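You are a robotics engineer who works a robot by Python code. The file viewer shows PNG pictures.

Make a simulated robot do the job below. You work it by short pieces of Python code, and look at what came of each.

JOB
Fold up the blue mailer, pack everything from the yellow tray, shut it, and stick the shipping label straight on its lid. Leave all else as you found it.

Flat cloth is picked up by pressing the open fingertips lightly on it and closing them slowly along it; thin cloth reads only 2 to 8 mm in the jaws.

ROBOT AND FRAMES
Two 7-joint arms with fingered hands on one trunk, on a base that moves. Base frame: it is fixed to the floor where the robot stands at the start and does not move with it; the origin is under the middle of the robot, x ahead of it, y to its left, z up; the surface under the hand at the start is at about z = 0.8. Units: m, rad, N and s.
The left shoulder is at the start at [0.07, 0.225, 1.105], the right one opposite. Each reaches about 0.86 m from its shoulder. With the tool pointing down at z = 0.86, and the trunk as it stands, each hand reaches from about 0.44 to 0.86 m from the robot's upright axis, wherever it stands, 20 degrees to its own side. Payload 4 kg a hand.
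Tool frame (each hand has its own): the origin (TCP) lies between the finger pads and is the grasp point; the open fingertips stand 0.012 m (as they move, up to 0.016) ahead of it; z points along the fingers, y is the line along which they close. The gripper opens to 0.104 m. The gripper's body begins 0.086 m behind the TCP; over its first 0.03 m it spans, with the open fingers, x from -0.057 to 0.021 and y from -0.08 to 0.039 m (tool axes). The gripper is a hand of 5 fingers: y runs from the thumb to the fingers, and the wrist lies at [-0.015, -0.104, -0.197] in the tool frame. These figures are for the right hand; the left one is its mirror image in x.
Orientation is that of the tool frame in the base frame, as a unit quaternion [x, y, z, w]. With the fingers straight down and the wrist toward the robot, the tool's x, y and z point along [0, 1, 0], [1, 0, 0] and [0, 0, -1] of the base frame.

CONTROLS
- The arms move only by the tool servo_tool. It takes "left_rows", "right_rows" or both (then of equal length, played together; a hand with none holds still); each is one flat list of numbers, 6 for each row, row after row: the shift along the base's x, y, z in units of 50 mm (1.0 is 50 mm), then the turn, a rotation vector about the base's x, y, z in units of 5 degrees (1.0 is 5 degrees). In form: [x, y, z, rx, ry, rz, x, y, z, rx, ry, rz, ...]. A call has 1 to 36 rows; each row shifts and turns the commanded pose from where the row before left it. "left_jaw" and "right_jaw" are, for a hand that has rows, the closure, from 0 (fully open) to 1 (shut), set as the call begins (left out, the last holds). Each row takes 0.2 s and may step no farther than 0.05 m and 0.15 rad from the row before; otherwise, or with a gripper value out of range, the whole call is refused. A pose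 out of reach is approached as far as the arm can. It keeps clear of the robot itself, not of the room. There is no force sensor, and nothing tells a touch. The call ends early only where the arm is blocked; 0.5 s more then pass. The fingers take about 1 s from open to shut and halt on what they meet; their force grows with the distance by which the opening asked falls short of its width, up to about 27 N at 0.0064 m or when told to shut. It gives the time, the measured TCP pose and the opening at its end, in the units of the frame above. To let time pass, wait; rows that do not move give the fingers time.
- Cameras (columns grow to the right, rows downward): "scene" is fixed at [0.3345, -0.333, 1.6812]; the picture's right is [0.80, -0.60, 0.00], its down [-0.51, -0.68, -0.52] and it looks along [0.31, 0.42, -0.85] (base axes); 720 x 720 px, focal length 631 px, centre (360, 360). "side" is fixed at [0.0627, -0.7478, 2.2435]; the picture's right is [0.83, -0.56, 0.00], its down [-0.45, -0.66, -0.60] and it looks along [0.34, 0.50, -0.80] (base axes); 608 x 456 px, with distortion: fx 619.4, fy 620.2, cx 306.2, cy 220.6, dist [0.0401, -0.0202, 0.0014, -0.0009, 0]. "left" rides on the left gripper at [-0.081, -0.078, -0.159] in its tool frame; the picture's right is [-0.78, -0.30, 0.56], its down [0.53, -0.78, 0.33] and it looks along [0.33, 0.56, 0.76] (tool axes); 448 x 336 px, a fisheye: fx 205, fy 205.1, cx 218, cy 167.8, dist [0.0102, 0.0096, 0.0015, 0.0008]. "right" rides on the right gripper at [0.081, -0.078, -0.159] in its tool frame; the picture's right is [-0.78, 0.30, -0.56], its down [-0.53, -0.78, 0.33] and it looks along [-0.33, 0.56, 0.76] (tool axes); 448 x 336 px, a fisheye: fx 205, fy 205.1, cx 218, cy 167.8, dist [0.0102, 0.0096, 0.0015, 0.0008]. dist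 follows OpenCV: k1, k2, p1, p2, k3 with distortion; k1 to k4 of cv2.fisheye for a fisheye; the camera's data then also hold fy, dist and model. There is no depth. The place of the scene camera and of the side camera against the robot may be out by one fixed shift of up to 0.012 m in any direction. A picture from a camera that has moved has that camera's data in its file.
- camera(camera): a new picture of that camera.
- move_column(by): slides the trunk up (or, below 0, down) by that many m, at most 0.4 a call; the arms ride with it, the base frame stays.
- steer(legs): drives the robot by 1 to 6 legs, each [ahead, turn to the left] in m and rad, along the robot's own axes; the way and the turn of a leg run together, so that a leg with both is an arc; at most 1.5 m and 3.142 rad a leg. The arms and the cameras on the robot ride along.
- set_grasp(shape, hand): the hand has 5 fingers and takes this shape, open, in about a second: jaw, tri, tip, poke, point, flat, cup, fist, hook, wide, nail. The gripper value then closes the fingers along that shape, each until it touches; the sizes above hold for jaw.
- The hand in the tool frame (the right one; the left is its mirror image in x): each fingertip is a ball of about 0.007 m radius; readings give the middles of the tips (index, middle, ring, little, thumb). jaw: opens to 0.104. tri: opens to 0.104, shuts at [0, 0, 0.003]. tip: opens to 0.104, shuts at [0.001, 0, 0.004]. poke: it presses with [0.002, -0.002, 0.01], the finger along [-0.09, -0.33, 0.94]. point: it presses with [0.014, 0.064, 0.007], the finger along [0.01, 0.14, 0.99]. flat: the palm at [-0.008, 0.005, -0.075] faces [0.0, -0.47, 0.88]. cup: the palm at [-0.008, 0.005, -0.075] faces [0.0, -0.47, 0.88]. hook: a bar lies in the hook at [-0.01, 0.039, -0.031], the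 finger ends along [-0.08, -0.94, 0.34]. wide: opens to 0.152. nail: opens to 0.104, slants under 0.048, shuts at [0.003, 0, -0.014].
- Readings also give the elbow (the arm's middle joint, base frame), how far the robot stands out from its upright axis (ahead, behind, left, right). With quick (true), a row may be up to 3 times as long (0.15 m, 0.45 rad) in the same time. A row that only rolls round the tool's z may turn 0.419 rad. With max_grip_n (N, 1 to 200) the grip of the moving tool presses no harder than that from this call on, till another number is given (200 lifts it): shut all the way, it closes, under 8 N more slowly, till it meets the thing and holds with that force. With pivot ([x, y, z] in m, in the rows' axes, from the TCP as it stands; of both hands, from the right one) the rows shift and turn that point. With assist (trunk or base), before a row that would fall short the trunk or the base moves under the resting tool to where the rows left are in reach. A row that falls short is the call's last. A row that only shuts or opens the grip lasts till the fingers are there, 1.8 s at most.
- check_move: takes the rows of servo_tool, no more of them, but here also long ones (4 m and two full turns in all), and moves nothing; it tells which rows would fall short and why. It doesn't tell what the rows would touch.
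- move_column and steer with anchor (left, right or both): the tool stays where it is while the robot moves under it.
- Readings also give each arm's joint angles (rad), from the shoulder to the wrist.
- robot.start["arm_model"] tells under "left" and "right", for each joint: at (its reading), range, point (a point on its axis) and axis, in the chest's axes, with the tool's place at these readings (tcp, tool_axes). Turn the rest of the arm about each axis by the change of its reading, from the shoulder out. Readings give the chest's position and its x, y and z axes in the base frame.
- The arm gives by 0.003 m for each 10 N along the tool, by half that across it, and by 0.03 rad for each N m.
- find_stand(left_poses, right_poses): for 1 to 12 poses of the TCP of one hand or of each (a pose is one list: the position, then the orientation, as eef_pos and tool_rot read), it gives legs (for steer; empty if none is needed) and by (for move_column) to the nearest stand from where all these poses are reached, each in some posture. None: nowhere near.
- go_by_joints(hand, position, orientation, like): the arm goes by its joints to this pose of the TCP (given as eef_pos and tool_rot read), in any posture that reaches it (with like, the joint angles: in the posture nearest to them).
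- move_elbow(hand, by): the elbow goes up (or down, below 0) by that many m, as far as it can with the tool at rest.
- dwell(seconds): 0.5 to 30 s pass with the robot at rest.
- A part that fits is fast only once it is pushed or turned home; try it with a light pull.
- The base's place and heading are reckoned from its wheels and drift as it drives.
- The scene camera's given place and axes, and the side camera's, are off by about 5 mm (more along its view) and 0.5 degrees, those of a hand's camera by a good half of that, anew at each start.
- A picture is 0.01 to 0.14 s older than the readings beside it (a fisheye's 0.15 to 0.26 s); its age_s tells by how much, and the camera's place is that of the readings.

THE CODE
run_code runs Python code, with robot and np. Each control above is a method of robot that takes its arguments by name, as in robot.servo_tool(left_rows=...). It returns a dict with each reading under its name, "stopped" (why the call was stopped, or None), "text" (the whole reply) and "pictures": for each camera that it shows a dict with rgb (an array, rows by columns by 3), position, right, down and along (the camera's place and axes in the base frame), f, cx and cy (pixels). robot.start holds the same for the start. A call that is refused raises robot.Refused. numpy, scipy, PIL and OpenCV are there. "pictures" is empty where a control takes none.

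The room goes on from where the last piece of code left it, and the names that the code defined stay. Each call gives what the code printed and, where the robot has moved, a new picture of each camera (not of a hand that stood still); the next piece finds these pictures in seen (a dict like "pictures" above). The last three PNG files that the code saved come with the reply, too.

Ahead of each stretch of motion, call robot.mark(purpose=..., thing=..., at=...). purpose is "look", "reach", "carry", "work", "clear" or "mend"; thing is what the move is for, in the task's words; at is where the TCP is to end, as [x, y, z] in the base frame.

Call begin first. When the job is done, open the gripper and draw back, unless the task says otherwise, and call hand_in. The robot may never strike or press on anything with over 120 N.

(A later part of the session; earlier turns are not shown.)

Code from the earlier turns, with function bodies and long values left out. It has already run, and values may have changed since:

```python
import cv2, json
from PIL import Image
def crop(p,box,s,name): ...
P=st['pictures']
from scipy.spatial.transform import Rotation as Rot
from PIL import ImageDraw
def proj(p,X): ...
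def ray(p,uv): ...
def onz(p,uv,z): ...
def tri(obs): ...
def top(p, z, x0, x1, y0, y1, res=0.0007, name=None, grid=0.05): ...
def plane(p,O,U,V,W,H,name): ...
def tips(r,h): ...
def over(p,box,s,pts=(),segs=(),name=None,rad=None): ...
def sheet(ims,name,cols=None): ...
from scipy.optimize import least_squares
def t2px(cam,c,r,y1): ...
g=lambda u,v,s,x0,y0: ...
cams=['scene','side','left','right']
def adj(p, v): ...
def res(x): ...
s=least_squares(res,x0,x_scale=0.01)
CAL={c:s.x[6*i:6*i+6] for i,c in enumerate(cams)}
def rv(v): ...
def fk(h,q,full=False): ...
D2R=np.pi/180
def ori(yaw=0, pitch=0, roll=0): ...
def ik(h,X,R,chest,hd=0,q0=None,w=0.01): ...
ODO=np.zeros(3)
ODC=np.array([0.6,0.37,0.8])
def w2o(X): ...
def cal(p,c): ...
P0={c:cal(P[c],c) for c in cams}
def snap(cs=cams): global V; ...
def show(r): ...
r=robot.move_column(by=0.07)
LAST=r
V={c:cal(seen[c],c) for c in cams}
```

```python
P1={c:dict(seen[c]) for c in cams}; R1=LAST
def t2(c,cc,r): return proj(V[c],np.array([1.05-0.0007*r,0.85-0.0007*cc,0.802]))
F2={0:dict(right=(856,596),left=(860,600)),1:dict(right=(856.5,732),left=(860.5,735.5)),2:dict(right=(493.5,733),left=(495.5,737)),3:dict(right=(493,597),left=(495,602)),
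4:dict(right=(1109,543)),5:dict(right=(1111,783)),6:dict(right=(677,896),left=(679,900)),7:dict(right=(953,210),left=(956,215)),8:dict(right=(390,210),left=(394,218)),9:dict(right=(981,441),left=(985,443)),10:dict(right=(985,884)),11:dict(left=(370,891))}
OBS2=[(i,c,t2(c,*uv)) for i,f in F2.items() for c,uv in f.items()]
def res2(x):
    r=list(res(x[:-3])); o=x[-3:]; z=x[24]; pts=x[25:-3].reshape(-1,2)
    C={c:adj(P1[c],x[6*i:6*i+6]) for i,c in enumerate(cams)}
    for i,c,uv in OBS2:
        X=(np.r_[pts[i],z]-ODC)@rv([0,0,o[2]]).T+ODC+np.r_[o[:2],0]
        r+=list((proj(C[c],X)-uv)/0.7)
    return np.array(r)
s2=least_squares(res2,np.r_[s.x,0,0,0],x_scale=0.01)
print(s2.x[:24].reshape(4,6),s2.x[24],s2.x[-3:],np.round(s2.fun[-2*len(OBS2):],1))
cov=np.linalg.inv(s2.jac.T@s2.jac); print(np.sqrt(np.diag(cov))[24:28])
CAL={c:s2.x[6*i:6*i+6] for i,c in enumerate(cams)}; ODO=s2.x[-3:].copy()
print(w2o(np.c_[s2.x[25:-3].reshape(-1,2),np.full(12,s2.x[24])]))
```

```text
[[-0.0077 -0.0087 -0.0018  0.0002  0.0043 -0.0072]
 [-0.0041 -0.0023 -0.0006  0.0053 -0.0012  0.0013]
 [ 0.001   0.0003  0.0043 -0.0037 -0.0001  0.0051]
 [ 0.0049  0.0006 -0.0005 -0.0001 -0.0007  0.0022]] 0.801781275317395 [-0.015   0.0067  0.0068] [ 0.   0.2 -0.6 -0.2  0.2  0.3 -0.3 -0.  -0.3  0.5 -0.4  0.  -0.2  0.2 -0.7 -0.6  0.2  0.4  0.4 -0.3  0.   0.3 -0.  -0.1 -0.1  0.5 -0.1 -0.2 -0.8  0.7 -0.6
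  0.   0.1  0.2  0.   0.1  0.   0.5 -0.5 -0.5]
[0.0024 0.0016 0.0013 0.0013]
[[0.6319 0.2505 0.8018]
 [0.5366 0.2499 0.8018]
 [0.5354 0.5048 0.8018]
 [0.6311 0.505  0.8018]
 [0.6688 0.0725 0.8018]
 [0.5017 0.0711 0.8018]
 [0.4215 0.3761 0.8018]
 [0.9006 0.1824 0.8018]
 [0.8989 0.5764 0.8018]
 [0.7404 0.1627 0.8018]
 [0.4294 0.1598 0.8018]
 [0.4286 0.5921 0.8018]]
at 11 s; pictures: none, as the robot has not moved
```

```python
ZT=0.8003
BX=dict(x=0.5828,y=0.3779,yaw=0.0068/D2R,z=0.801,F=0,B=0,L=0,T=0,WR=0,WL=0,EFR=0,EFL=0,EBR=0,EBL=0,SR=0,SL=0,IR=0,IL=0)
HD,HW,HH=0.0896,0.1345,0.083
def Tm(R=np.eye(3),t=(0,0,0)):
    M=np.eye(4); M[:3,:3]=R; M[:3,3]=t; return M
def ap(M,p): return np.asarray(p,float)@M[:3,:3].T+M[:3,3]
def frames(b):
    G={}; G['floor']=M=Tm(rv([0,0,b['yaw']*D2R]),(b['x'],b['y'],b['z']))
    G['F']=M@Tm(rv([0,b['F']*D2R,0]),(-HD,0,0)); G['B']=M@Tm(rv([0,-b['B']*D2R,0]),(HD,0,0))
    G['L']=G['B']@Tm(rv([0,-b['L']*D2R,0]),(0.0833,0,0)); G['T']=G['L']@Tm(rv([0,-b['T']*D2R,0]),(0.1764,0,0))
    for n,sg in(('R',-1),('L',1)):
        G['W'+n]=G['L']@Tm(rv([sg*b['W'+n]*D2R,0,0]),(0,sg*0.123,0))
        G['EF'+n]=G['F']@Tm(rv([sg*b['EF'+n]*D2R,0,0]),(0,sg*0.1315,0))
        G['EB'+n]=G['B']@Tm(rv([sg*b['EB'+n]*D2R,0,0]),(0,sg*0.1315,0))
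        G['S'+n]=M@Tm(rv([sg*b['S'+n]*D2R,0,0]),(0,sg*HW,0))
        G['I'+n]=G['S'+n]@Tm(rv([sg*b['I'+n]/2*D2R,0,0]),(0,sg*0.0845,0))@Tm(rv([sg*b['I'+n]/2*D2R,0,0]),(0,sg*0.0058,0))
    return G
POLY={'floor':[(-HD,-HW),(HD,-HW),(HD,HW),(-HD,HW)],'F':[(0,-.1315),(-.082,-.1315),(-.082,-.01),(-.072,0),(-.082,.01),(-.082,.1315),(0,.1315)],'B':[(0,-.1315),(.0833,-.1315),(.0833,.1315),(0,.1315)],
'L':[(0,-.123),(.1764,-.123),(.1764,.123),(0,.123)],'T':[(0,-.1187),(.062,-.1187),(.073,-.113),(.077,-.103),(.077,.103),(.073,.113),(.062,.1187),(0,.1187)]}
for n,sg in(('R',-1),('L',1)):
    POLY['W'+n]=[(a,sg*b) for a,b in[(.002,0),(.009,.02),(.024,.039),(.046,.057),(.075,.075),(.143,.075),(.169,0)]]
    POLY['EF'+n]=[(-a,sg*b) for a,b in[(.003,0),(.003,.085),(.064,.085),(.076,.06),(.079,0)]]
    POLY['EB'+n]=[(a,sg*b) for a,b in[(.003,0),(.003,.085),(.064,.085),(.076,.06),(.079,0)]]
    POLY['S'+n]=[(a,sg*b) for a,b in[(-HD,0),(-HD,.0845),(HD,.0845),(HD,0)]]
    POLY['I'+n]=[(a,sg*b) for a,b in[(-.086,0),(-.0835,.082),(.0835,.082),(.086,0)]]
def polys(b):
    G=frames(b); return {k:ap(G[k],[(a,c,0) for a,c in v]) for k,v in POLY.items()}
def segs(b,only=None):
    return [(p[i],p[(i+1)%len(p)]) for k,p in polys(b).items() if only is None or k in only for i in range(len(p))]
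def pose(r,h): return np.array(r[h+'_eef_pos']),Rot.from_quat(r[h+'_tool_rot']).as_matrix()
CMD={h:pose(LAST,h) for h in('left','right')}
def mkrows(paths,step=0.04,astep=0.13):
    n=max(len(p) for p in paths.values()); cur={h:CMD[h] for h in paths}; rows={h:[] for h in paths}; tr={h:[] for h in paths}
    for k in range(n):
        tg={}; m=1
        for h,p in paths.items():
            w=p[min(k,len(p)-1)]; X=np.array(w[0],float) if w[0] is not None else cur[h][0]; R=w[1] if w[1] is not None else cur[h][1]
            sp=w[2] if len(w)>2 and k<len(p) else step
            d=X-cur[h][0]; a=Rot.from_matrix(R@cur[h][1].T).as_rotvec(); tg[h]=(X,R,d,a)
            m=max(m,int(np.ceil(np.linalg.norm(d)/sp-1e-6)),int(np.ceil(np.linalg.norm(a)/astep-1e-6)))
        for h in paths:
            X,R,d,a=tg[h]
            for j in range(m):
                rows[h]+=list(d/m/0.05)+list(a/m/(5*D2R)); tr[h].append((cur[h][0]+d*(j+1)/m,rv(a*(j+1)/m)@cur[h][1]))
            cur[h]=(X,R)
    return rows,tr
def chk(left=None,right=None,step=0.04,astep=0.13):
    paths={h:p for h,p in(('left',left),('right',right)) if p}
    rows,tr=mkrows(paths,step,astep)
    n=len(next(iter(tr.values())))
    if n>36:
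        print('rows',n,'(checking coarse)'); rows,tr=mkrows({h:[w[:2] for w in p] for h,p in paths.items()},1,3)
    r=robot.check_move(**{h+'_rows':[float(x) for x in v] for h,v in rows.items()}); print(n,'rows:',r['text']); return r
def go(left=None,right=None,step=0.04,astep=0.13,lj=None,rj=None,**kw):
    global LAST
    paths={h:p for h,p in(('left',left),('right',right)) if p}
    rows,tr=mkrows(paths,step,astep); n=len(next(iter(tr.values())))
    for a in range(0,n,36):
        args={h+'_rows':[float(x) for x in v[6*a:6*(a+36)]] for h,v in rows.items()}
        if a==0:
            if lj is not None: args['left_jaw']=lj
            if rj is not None: args['right_jaw']=rj
        r=robot.servo_tool(**args,**kw); LAST=r
        for h in paths: CMD[h]=tr[h][min(a+36,n)-1]
        if r['stopped']:
            print('STOPPED',r['stopped'],r['text'])
            for h in paths: CMD[h]=pose(r,h)
            raise RuntimeError('stopped')
    for h in paths:
        X,R=pose(r,h); print(h,'t',r['time_s'],'pos',X,'err mm',np.round((X-CMD[h][0])*1e3,1),'deg',np.round(Rot.from_matrix(R@CMD[h][1].T).as_rotvec()/D2R,1),'gap',r[h+'_finger_gap'],'q',r[h+'_joint angles'],'el',r[h+'_elbow'])
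    return r
def look(b=None,box=(90,120,480,450),s=3,only=None,cs=cams):
    global V
    V={c:cal(robot.camera(camera=c)['pictures'][c],c) for c in cs}
    T=np.vstack([tips(LAST,'left'),tips(LAST,'right')]); sg=segs(b,only) if b else ()
    over(V['scene'],box,s,T,sg,'a.png',rad=.007)
    over(V['left'],(0,0,448,336),3,T,sg,'b.png',rad=.007); over(V['right'],(0,0,448,336),3,T,sg,'c.png',rad=.007)
look(BX)
chk(left=[((0.60,0.45,0.85),ori(-50))],right=[((0.41,0.29,0.86),ori(0,20))])
```

```text
9 rows: right hand would fall short: row 3, 4, 5, 6, 7, 8, 9 (row 3: joint 4 at its end (1 is at the shoulder); short by 0.02 m and 0.035 rad; the last pose is in reach with the trunk moved by 0.05 m; with assist the robot looks for a place from which the rows are in reach)
left fingertips at the last pose, as now bent (base frame): [[0.632, 0.401, 0.847], [0.645, 0.411, 0.846], [0.659, 0.421, 0.85], [0.669, 0.433, 0.869], [0.561, 0.494, 0.848]]
right fingertips at the last pose, as now bent (base frame): [[0.465, 0.297, 0.878], [0.466, 0.28, 0.877], [0.465, 0.263, 0.881], [0.456, 0.248, 0.898], [0.355, 0.291, 0.838]]
at 11 s; pictures: scene, side, a.png, b.png, c.png
```

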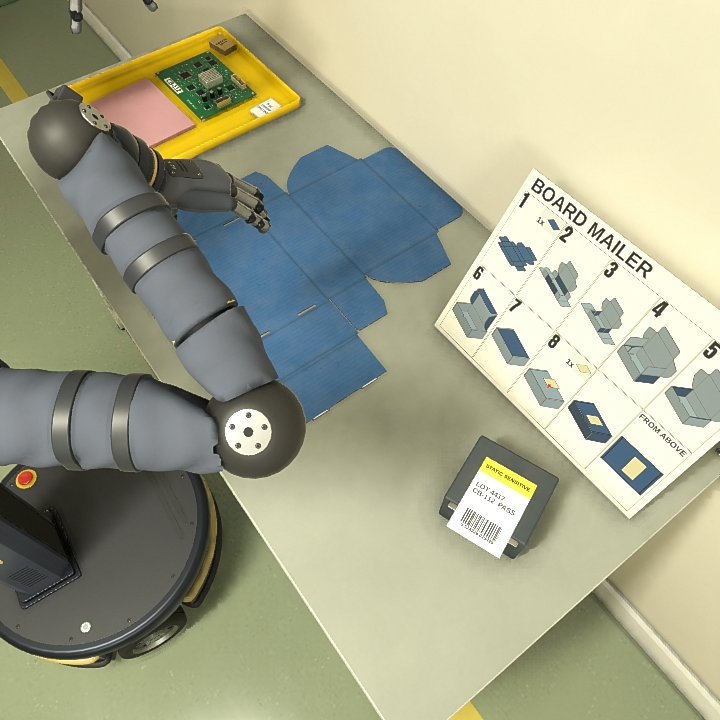

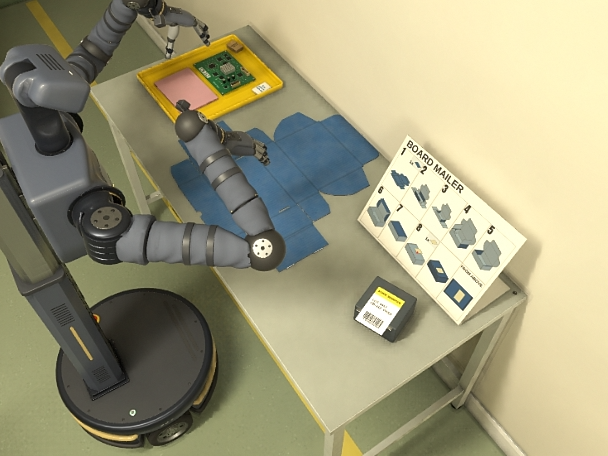

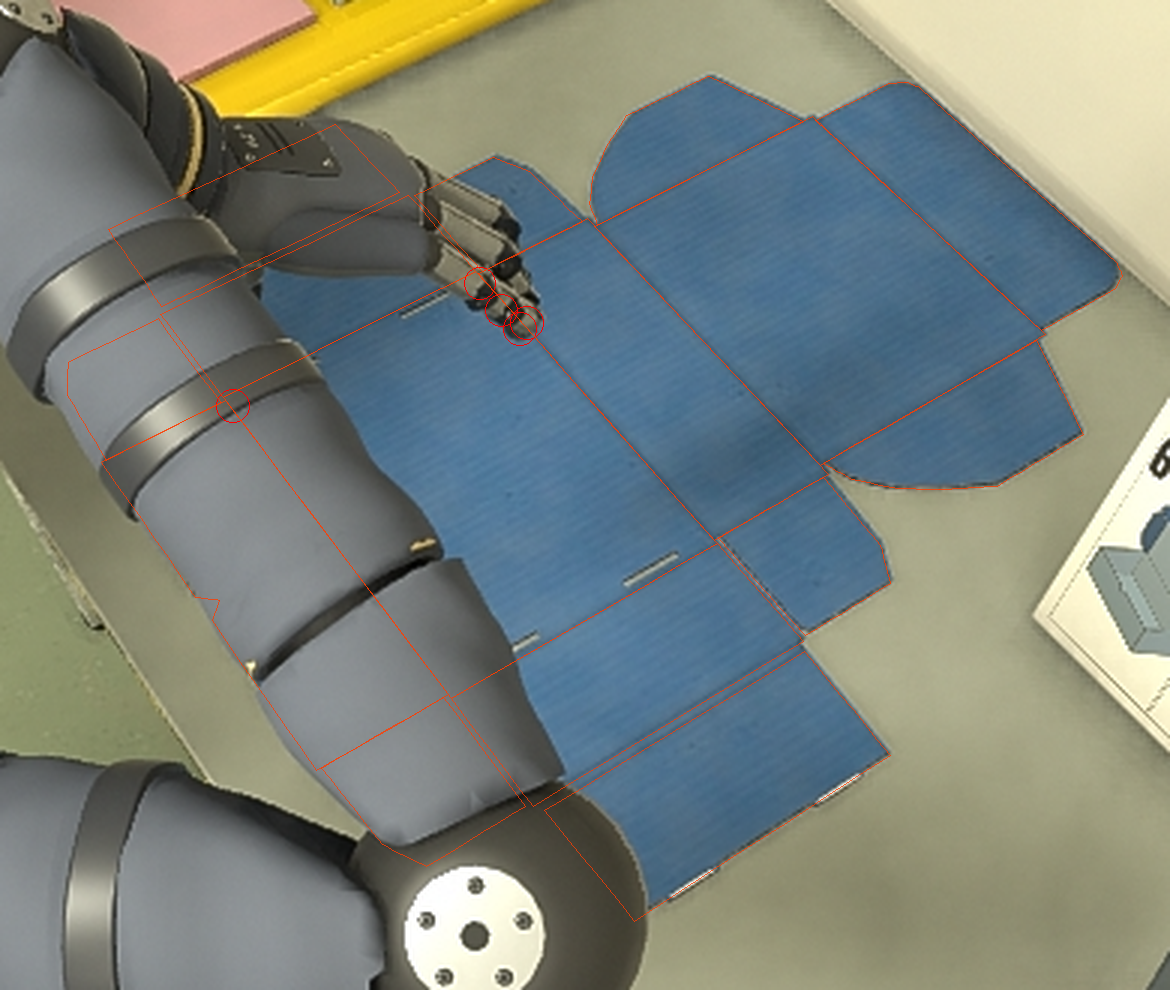

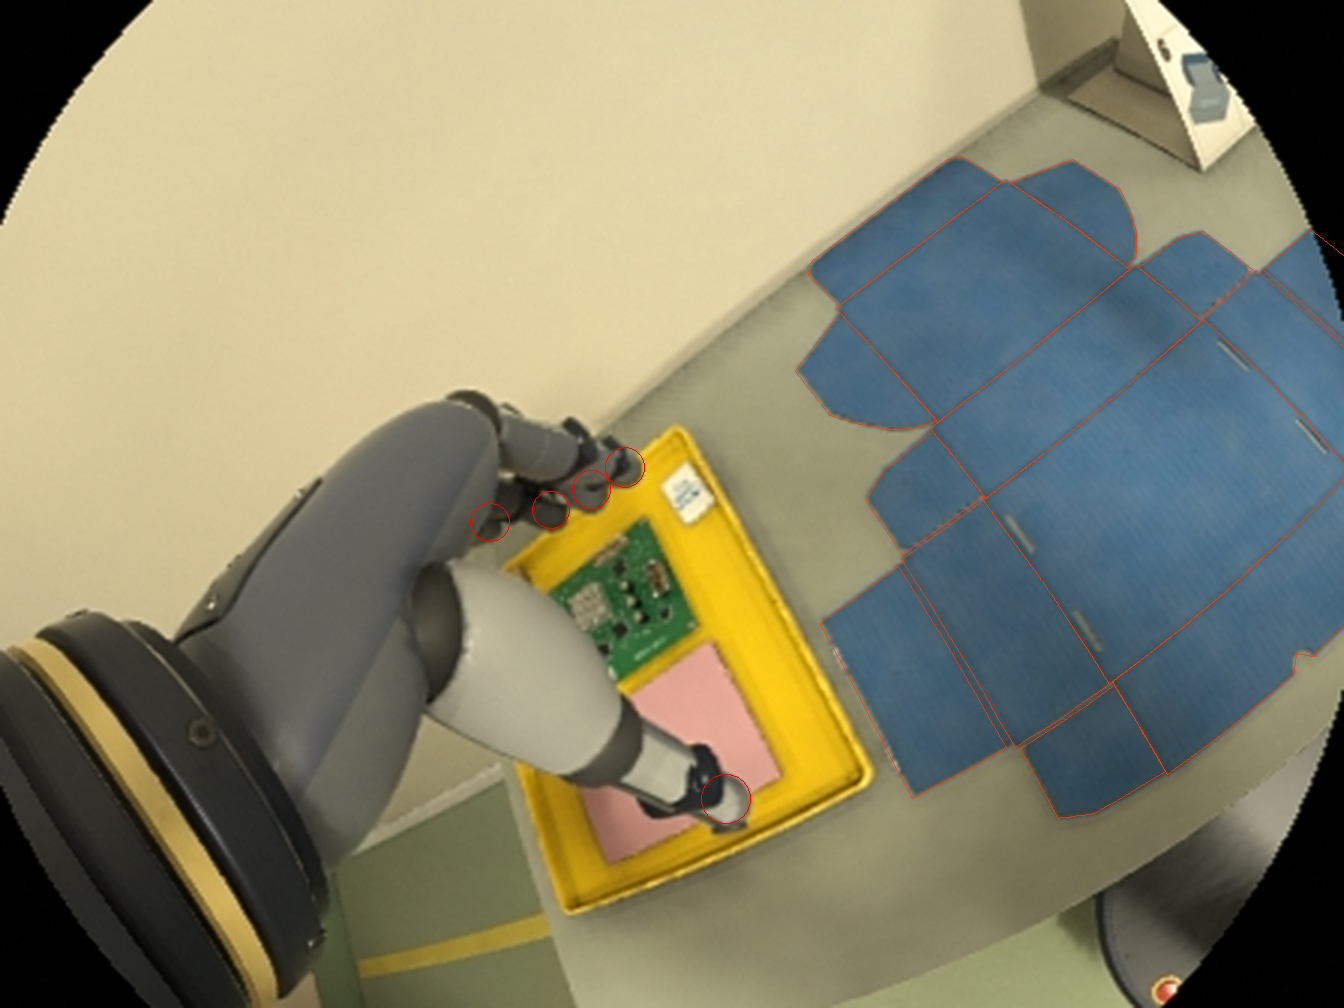

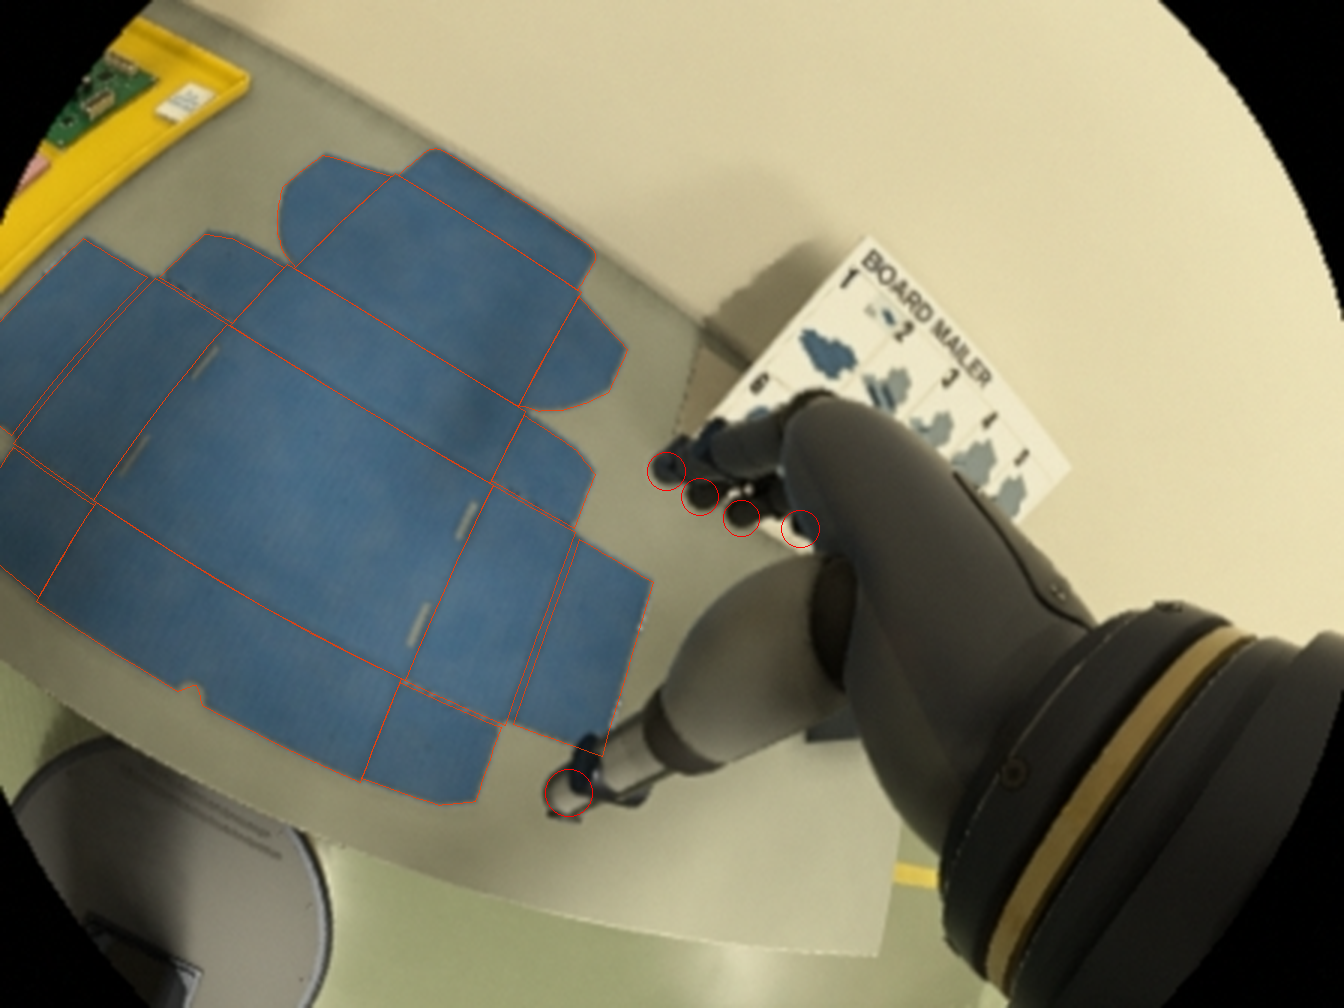

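```python
for yaw,p in[(0,0),(0,10),(10,10),(15,15),(20,20),(10,20)]:
    print(yaw,p)
    chk(right=[((0.48,0.26,0.92),ori(yaw,p/2)),((0.43,0.28,0.84),ori(yaw,p)),((0.43,0.28,0.815),None)])
```

```text
0 0
9 rows: every row is in reach
right fingertips at the last pose, as now bent (base frame): [[0.488, 0.286, 0.813], [0.489, 0.269, 0.812], [0.489, 0.252, 0.816], [0.486, 0.237, 0.835], [0.371, 0.28, 0.813]]
0 10
9 rows: every row is in reach
right fingertips at the last pose, as now bent (base frame): [[0.487, 0.286, 0.823], [0.488, 0.269, 0.822], [0.488, 0.252, 0.826], [0.482, 0.237, 0.844], [0.372, 0.28, 0.803]]
10 10
9 rows: every row is in reach
right fingertips at the last pose, as now bent (base frame): [[0.485, 0.296, 0.823], [0.489, 0.28, 0.822], [0.492, 0.263, 0.826], [0.489, 0.247, 0.844], [0.373, 0.27, 0.803]]
15 15
9 rows: right hand would fall short: row 6, 7 (row 6: joint 4 at its end (1 is at the shoulder); short by 0.022 m and 0.035 rad; another posture of the arm reaches the last pose; with assist the robot looks for a place from which the rows are in reach)
right fingertips at the last pose, as now bent (base frame): [[0.483, 0.301, 0.828], [0.488, 0.285, 0.827], [0.492, 0.268, 0.831], [0.489, 0.252, 0.849], [0.375, 0.266, 0.798]]
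20 20
9 rows: right hand would fall short: row 4, 5, 6, 7, 8 (row 4: joint 4 at its end (1 is at the shoulder); short by 0.024 m and 0.052 rad; another posture of the arm reaches the last pose; with assist the robot looks for a place from which the rows are in reach)
right fingertips at the last pose, as now bent (base frame): [[0.48, 0.305, 0.833], [0.487, 0.289, 0.832], [0.491, 0.273, 0.836], [0.488, 0.256, 0.853], [0.378, 0.262, 0.793]]
10 20
9 rows: right hand would fall short: row 4, 5, 6, 7, 8 (row 4: joint 4 at its end (1 is at the shoulder); short by 0.024 m and 0.035 rad; another posture of the arm reaches the last pose; with assist the robot looks for a place from which the rows are in reach)
right fingertips at the last pose, as now bent (base frame): [[0.483, 0.296, 0.833], [0.487, 0.279, 0.832], [0.489, 0.262, 0.836], [0.483, 0.246, 0.853], [0.376, 0.271, 0.793]]
at 11 s; pictures: scene, side
```

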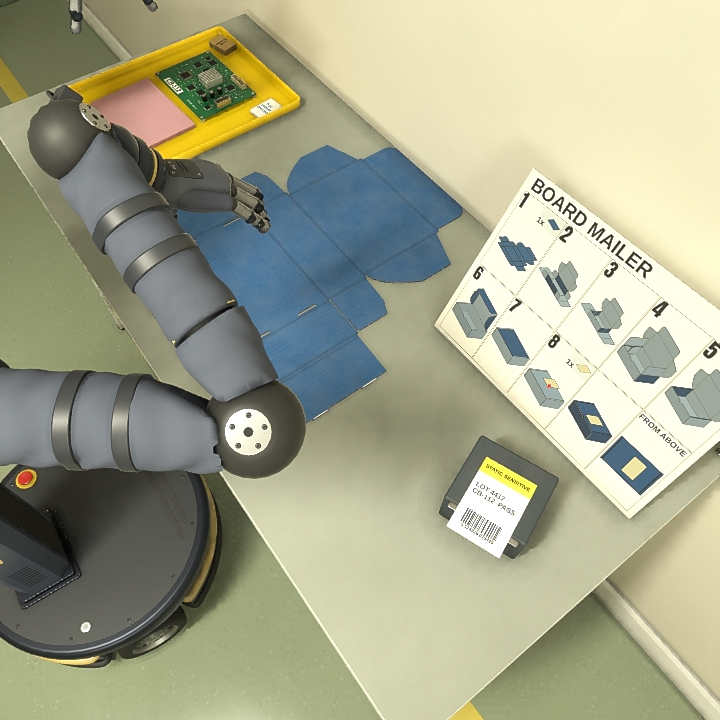

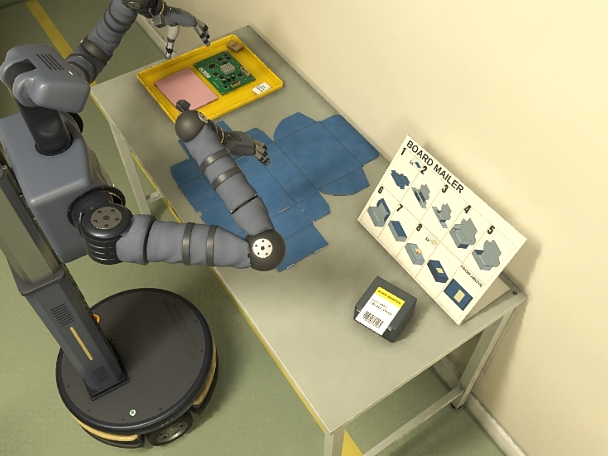

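```python
Lp=[((0.59,0.53,0.95),ori(-40)),((0.585,0.45,0.835),ori(-70))]
Rp=[((0.48,0.26,0.93),ori(0,5)),((0.43,0.28,0.84),ori(0,10))]
r=chk(left=Lp,right=Rp)
if 'fall short' not in r['text']:
    robot.mark(purpose='reach',thing='blue mailer: floor (left hand) and front wall edge (right hand)',at=[0.43,0.28,0.84])
    robot.set_grasp(shape='nail',hand='right')
    r=go(left=Lp,right=Rp,lj=0.6,rj=0.6)
    print(r['left_fingertips'],r['right_fingertips'],r['chest position'])
    look(BX)
```

```text
11 rows: every row is in reach
left fingertips at the last pose, as now bent (base frame): [[0.599, 0.393, 0.832], [0.615, 0.397, 0.831], [0.631, 0.402, 0.835], [0.644, 0.41, 0.854], [0.564, 0.505, 0.833]]
right fingertips at the last pose, as now bent (base frame): [[0.487, 0.286, 0.848], [0.488, 0.269, 0.847], [0.488, 0.252, 0.851], [0.482, 0.237, 0.869], [0.372, 0.28, 0.828]]
left t 14.1 pos [0.5847 0.4466 0.8341] err mm [-0.3 -3.4 -0.9] deg [-0.   0.2  0.3] gap 0.0418 q [0.731, 0.67, -0.89, 1.801, 1.183, -1.155, -0.344] el [0.3565, 0.7788, 0.9821]
right t 14.1 pos [0.4286 0.2812 0.8419] err mm [-1.4  1.2  1.9] deg [-0.1 -0.1 -0. ] gap 0.0419 q [1.025, 0.602, -1.824, 2.47, 0.052, -1.805, 1.758] el [0.3671, -0.0363, 1.0247]
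[[-0.0062, 0.0279, 0.0033], [0.0101, 0.0281, 0.0024], [0.0263, 0.0279, 0.0001], [0.0423, 0.0317, -0.0124], [0.0002, -0.0293, 0.0034]] [[0.0009, 0.0274, -0.0139], [-0.0083, -0.004, -0.0474], [-0.0249, -0.0075, -0.0558], [-0.0359, -0.0077, -0.0608], [0.0012, -0.0289, -0.0138]] [0.0803, 0.3749, 1.1742]
at 14 s; pictures: scene, right, left, side, a.png, b.png, c.png
```

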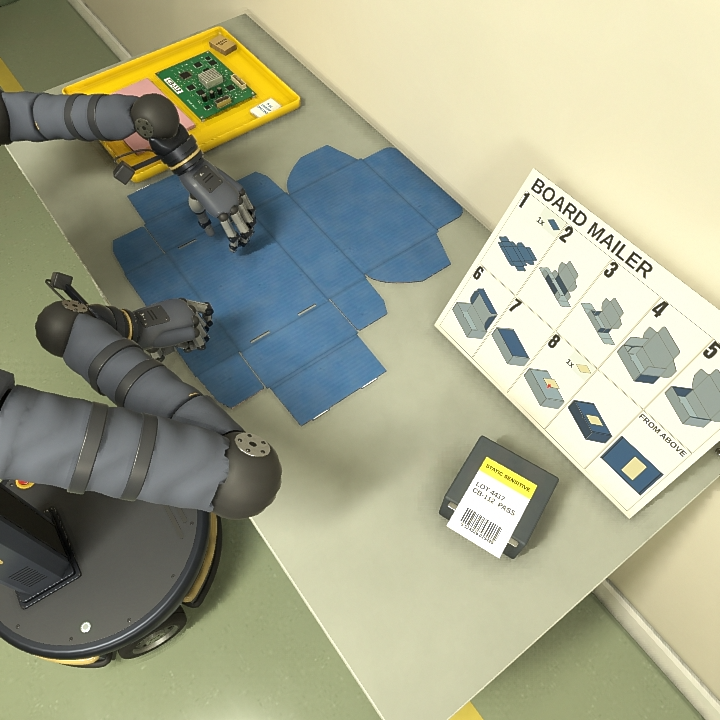

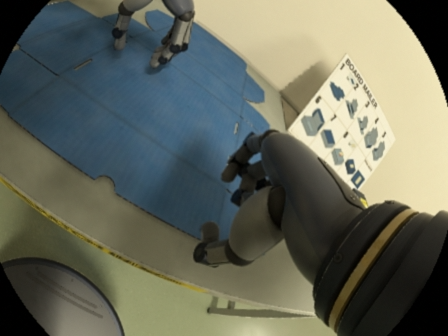

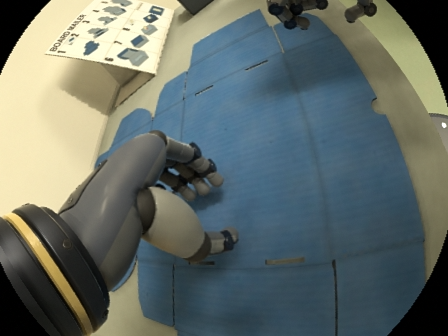

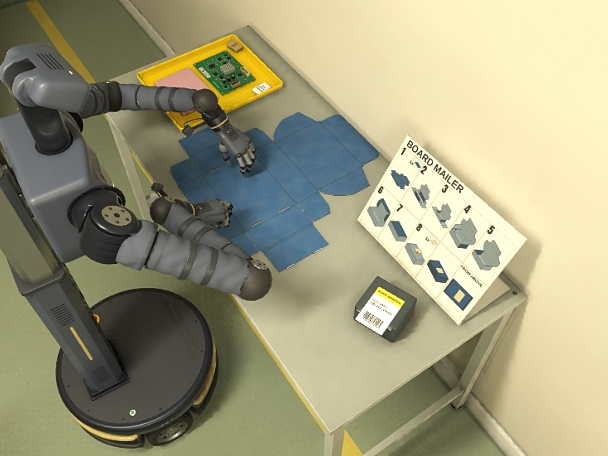

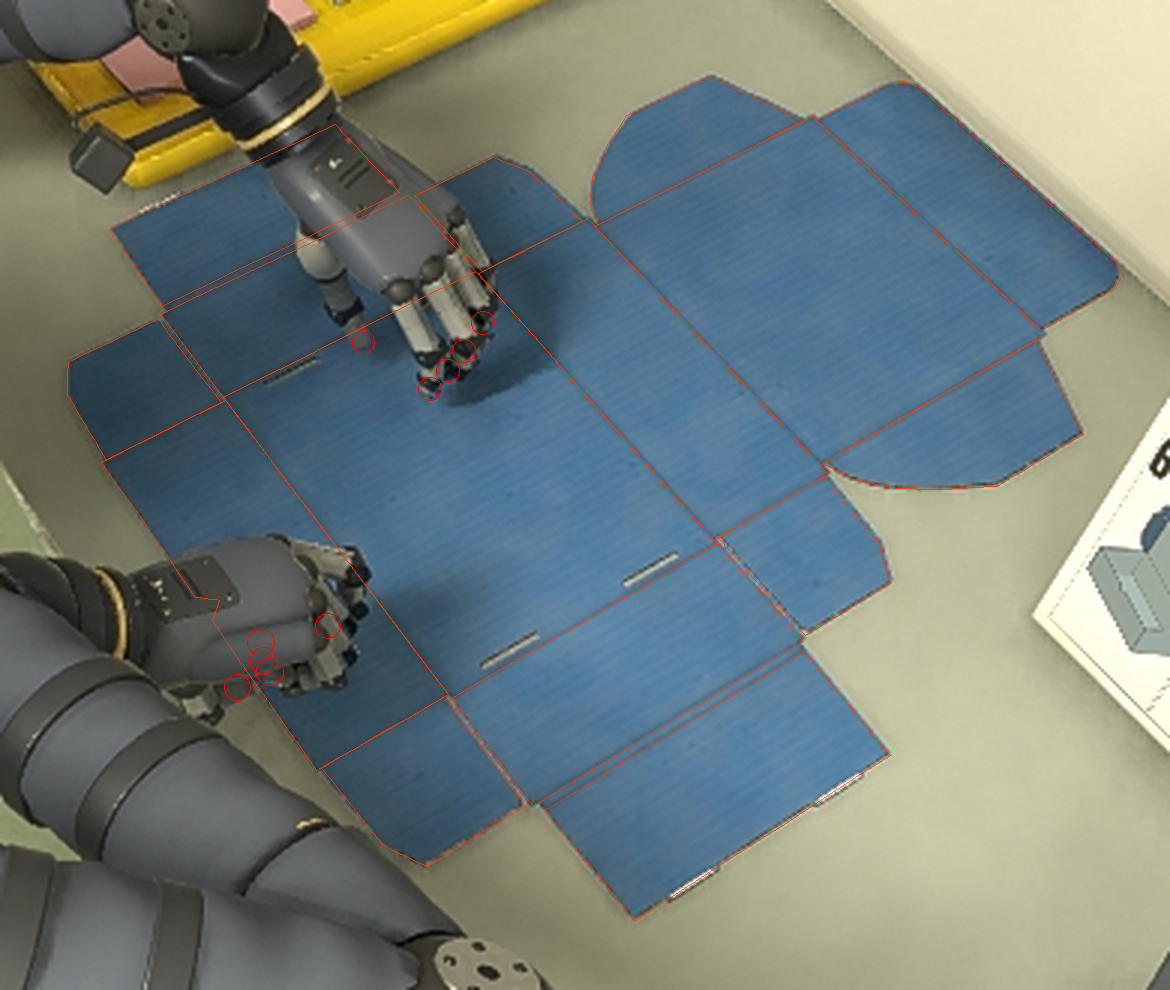

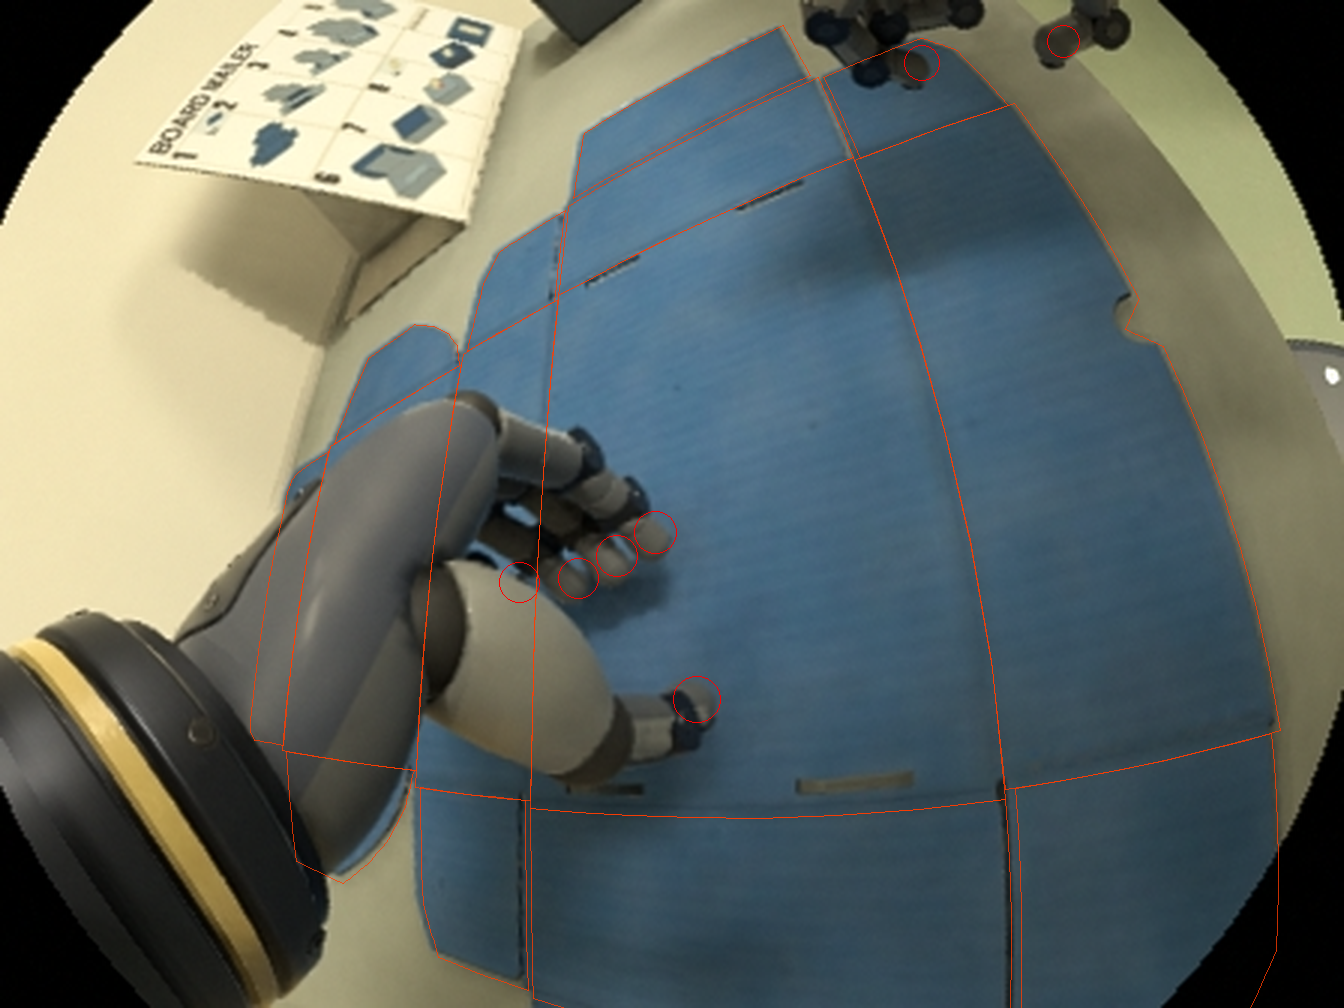

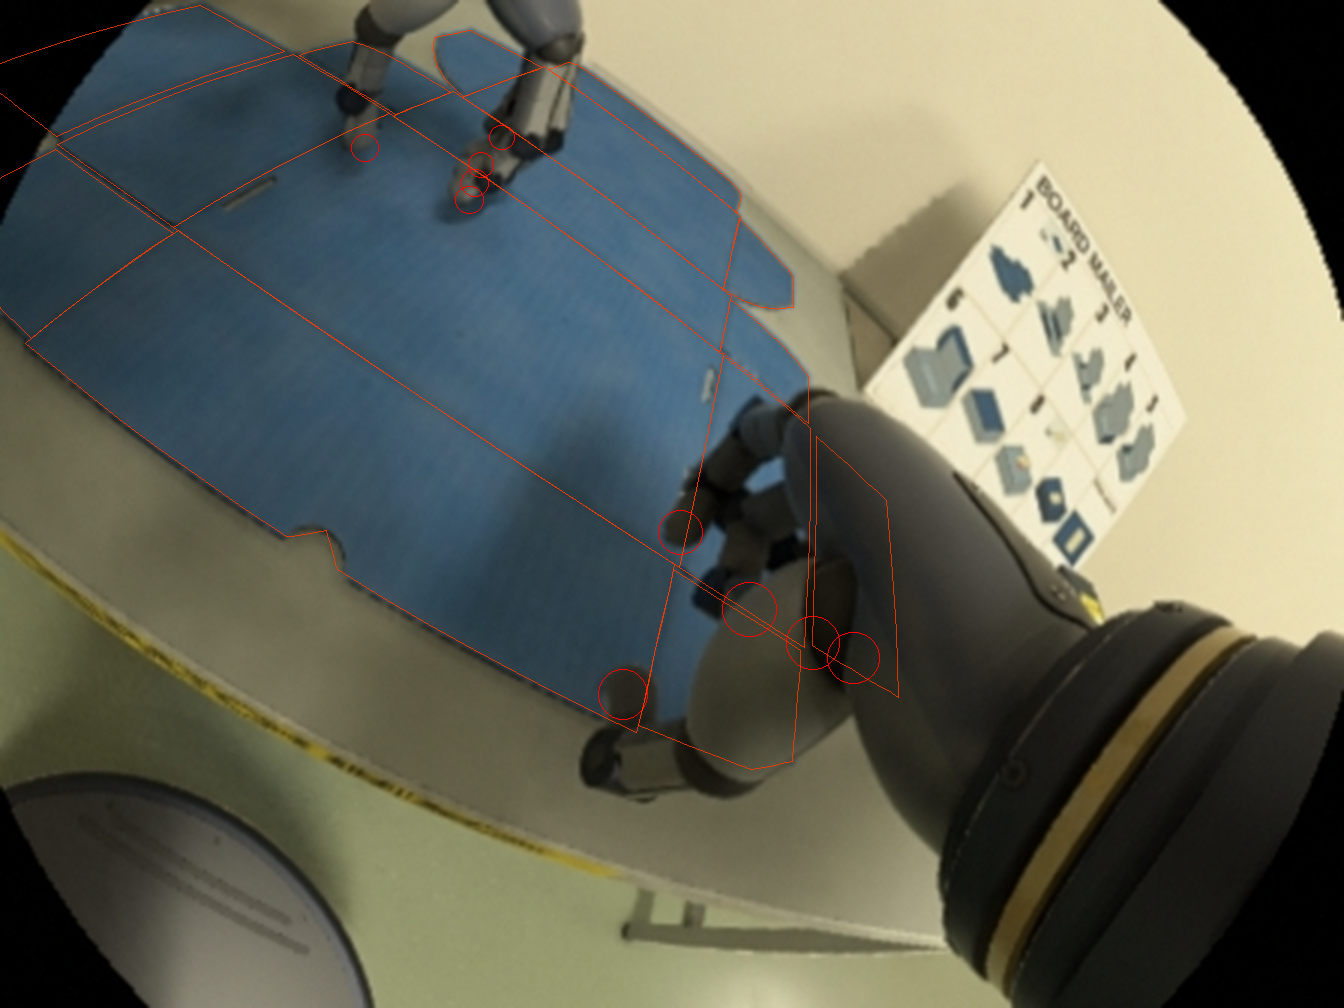

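```python
def planeview(p,O,U,Vv,w,h,res,name=None,pts=(),segs_=(),grid=0.01):
    O=np.array(O,float);U=np.array(U,float);Vv=np.array(Vv,float)
    a=np.arange(-w/2,w/2,res); b=np.arange(h/2,-h/2,-res)
    X=O+b[:,None,None]*Vv+a[None,:,None]*U
    uv=proj(p,X).astype(np.float32)
    I=Image.fromarray(cv2.remap(p['rgb'],uv[...,0],uv[...,1],cv2.INTER_LANCZOS4)); D=ImageDraw.Draw(I,'RGBA')
    if grid:
        for t in np.arange(-np.floor(w/2/grid)*grid,w/2,grid): c=(t+w/2)/res; D.line([(c,0),(c,I.height)],fill=(255,0,0,60)); D.text((c+2,2),'%.3f'%(O@U+t),fill=(255,0,0,255))
        for t in np.arange(-np.floor(h/2/grid)*grid,h/2,grid): c=(h/2-t)/res; D.line([(0,c),(I.width,c)],fill=(255,0,0,60)); D.text((2,c),'%.3f'%(O@Vv+t),fill=(255,0,0,255))
    if name: I.save(name)
    return I
def bright(p,g=0.6):
    q=dict(p); q['rgb']=(255*(p['rgb']/255.)**g).astype(np.uint8); return q
print(tips(LAST,'right'))
planeview(bright(V['left']),(0.43,0.282,0.86),(1,0,0),(0,0,1),0.14,0.09,0.00012,'a.png')
planeview(bright(V['right']),(0.41,0.282,0.86),(1,0,0),(0,0,1),0.14,0.12,0.00014,'b.png')
crop(bright(V['right']),(170,140,280,280),8,'c.png')
```

```text
[[0.4531 0.2821 0.8604]
 [0.4163 0.273  0.8879]
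 [0.4114 0.2564 0.8955]
 [0.4103 0.2454 0.9004]
 [0.3977 0.2824 0.8504]]
at 14 s; pictures: a.png, b.png, c.png
```

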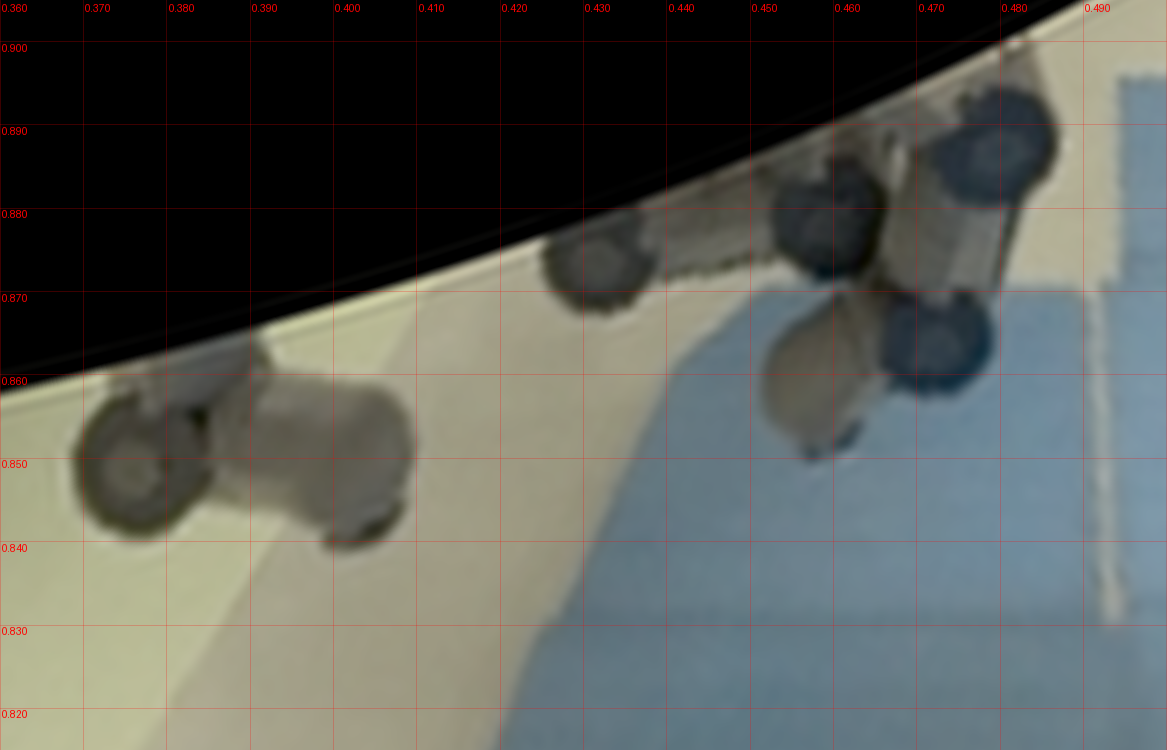

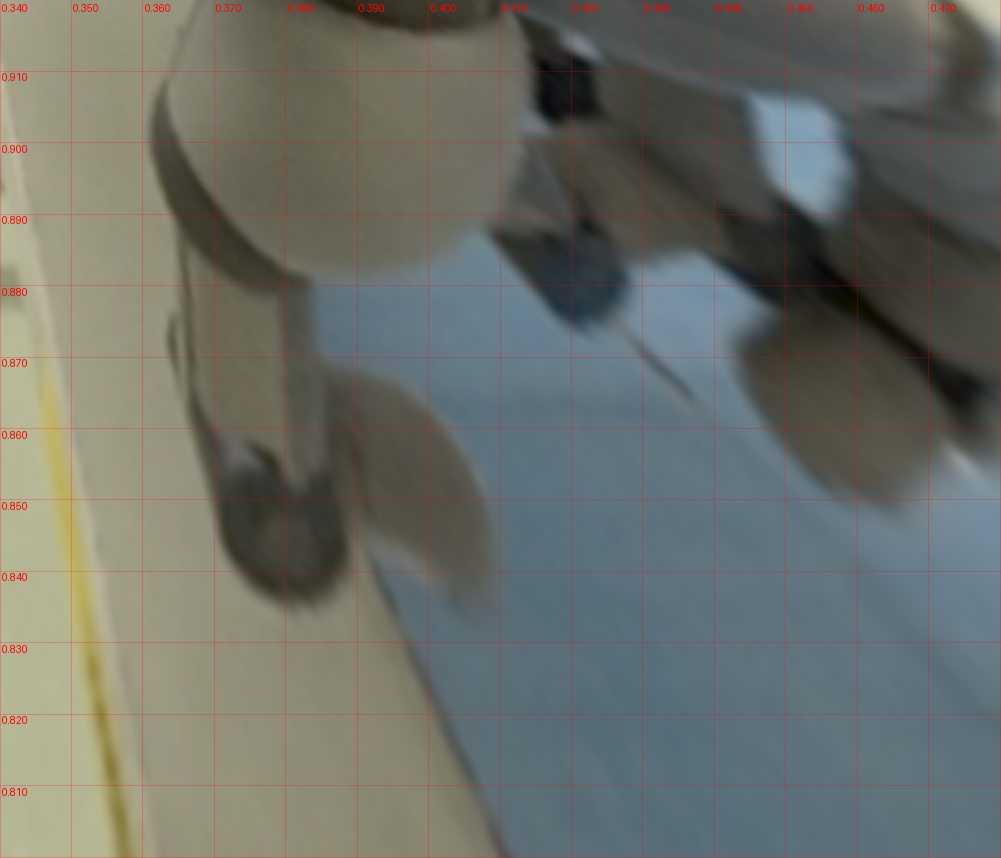

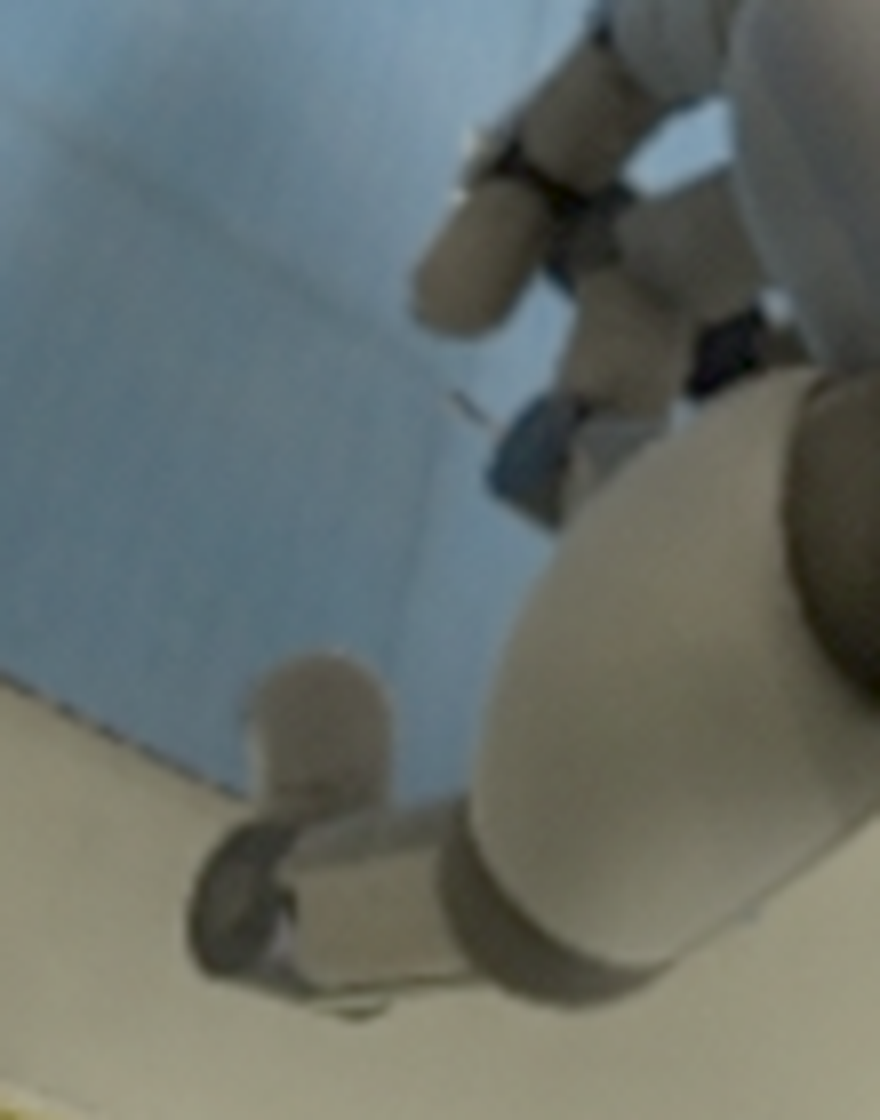

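```python
def rebase(*hs):
    for h in hs or('left','right'): CMD[h]=pose(LAST,h)
def at(tipw,R,tl): return np.array(tipw,float)-R@np.array(tl)
THR=np.array([0.0012,-0.0289,-0.0138])
rebase()
Rr=ori(0,3)
robot.mark(purpose='reach',thing='blue mailer: hold the floor, nail to the front wall edge',at=list(at((0.398,0.285,0.808),Rr,THR)))
r=go(left=[((0.585,0.447,0.816),ori(-70)),((0.585,0.447,0.810),None,0.003)],right=[(at((0.398,0.285,0.816),Rr,THR),Rr),(at((0.398,0.285,0.808),Rr,THR),None,0.003)],step=0.02)
print(r['left_fingertips'],r['right_fingertips']); print(tips(r,'left'),tips(r,'right'))
look(BX)
planeview(bright(V['left']),(0.43,0.285,0.82),(1,0,0),(0,0,1),0.14,0.07,0.00012,'a.png')
```

```text
left t 15.4 pos [0.5846 0.4505 0.8159] err mm [-0.4  3.5  5.9] deg [-0.   0.1 -0.1] gap 0.0426 q [0.703, 0.667, -0.899, 1.765, 1.178, -1.115, -0.391] el [0.3519, 0.7766, 0.9786]
right t 15.4 pos [0.429  0.2858 0.7963] err mm [1.4 2.  0.6] deg [ 0.4 -0.2 -0.1] gap 0.0419 q [0.967, 0.614, -1.806, 2.349, 0.12, -1.66, 1.745] el [0.3561, -0.041, 1.0122]
[[-0.0057, 0.0275, 0.0037], [0.0101, 0.0281, 0.0024], [0.0263, 0.0279, 0.0001], [0.0423, 0.0317, -0.0124], [0.0002, -0.0293, 0.0034]] [[0.0009, 0.0274, -0.0139], [-0.0083, -0.004, -0.0474], [-0.0249, -0.0075, -0.0558], [-0.0359, -0.0077, -0.0608], [0.0012, -0.0289, -0.0138]]
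[[0.5886 0.4227 0.8122]
 [0.6037 0.4275 0.8135]
 [0.6188 0.4332 0.8157]
 [0.6352 0.4351 0.8282]
 [0.5748 0.4781 0.8125]] [[0.4556 0.2866 0.8117]
 [0.4224 0.2772 0.8433]
 [0.4184 0.2605 0.8514]
 [0.4179 0.2495 0.8563]
 [0.3994 0.2869 0.8085]]
at 15 s; pictures: scene, right, left, side, b.png, c.png, a.png
```

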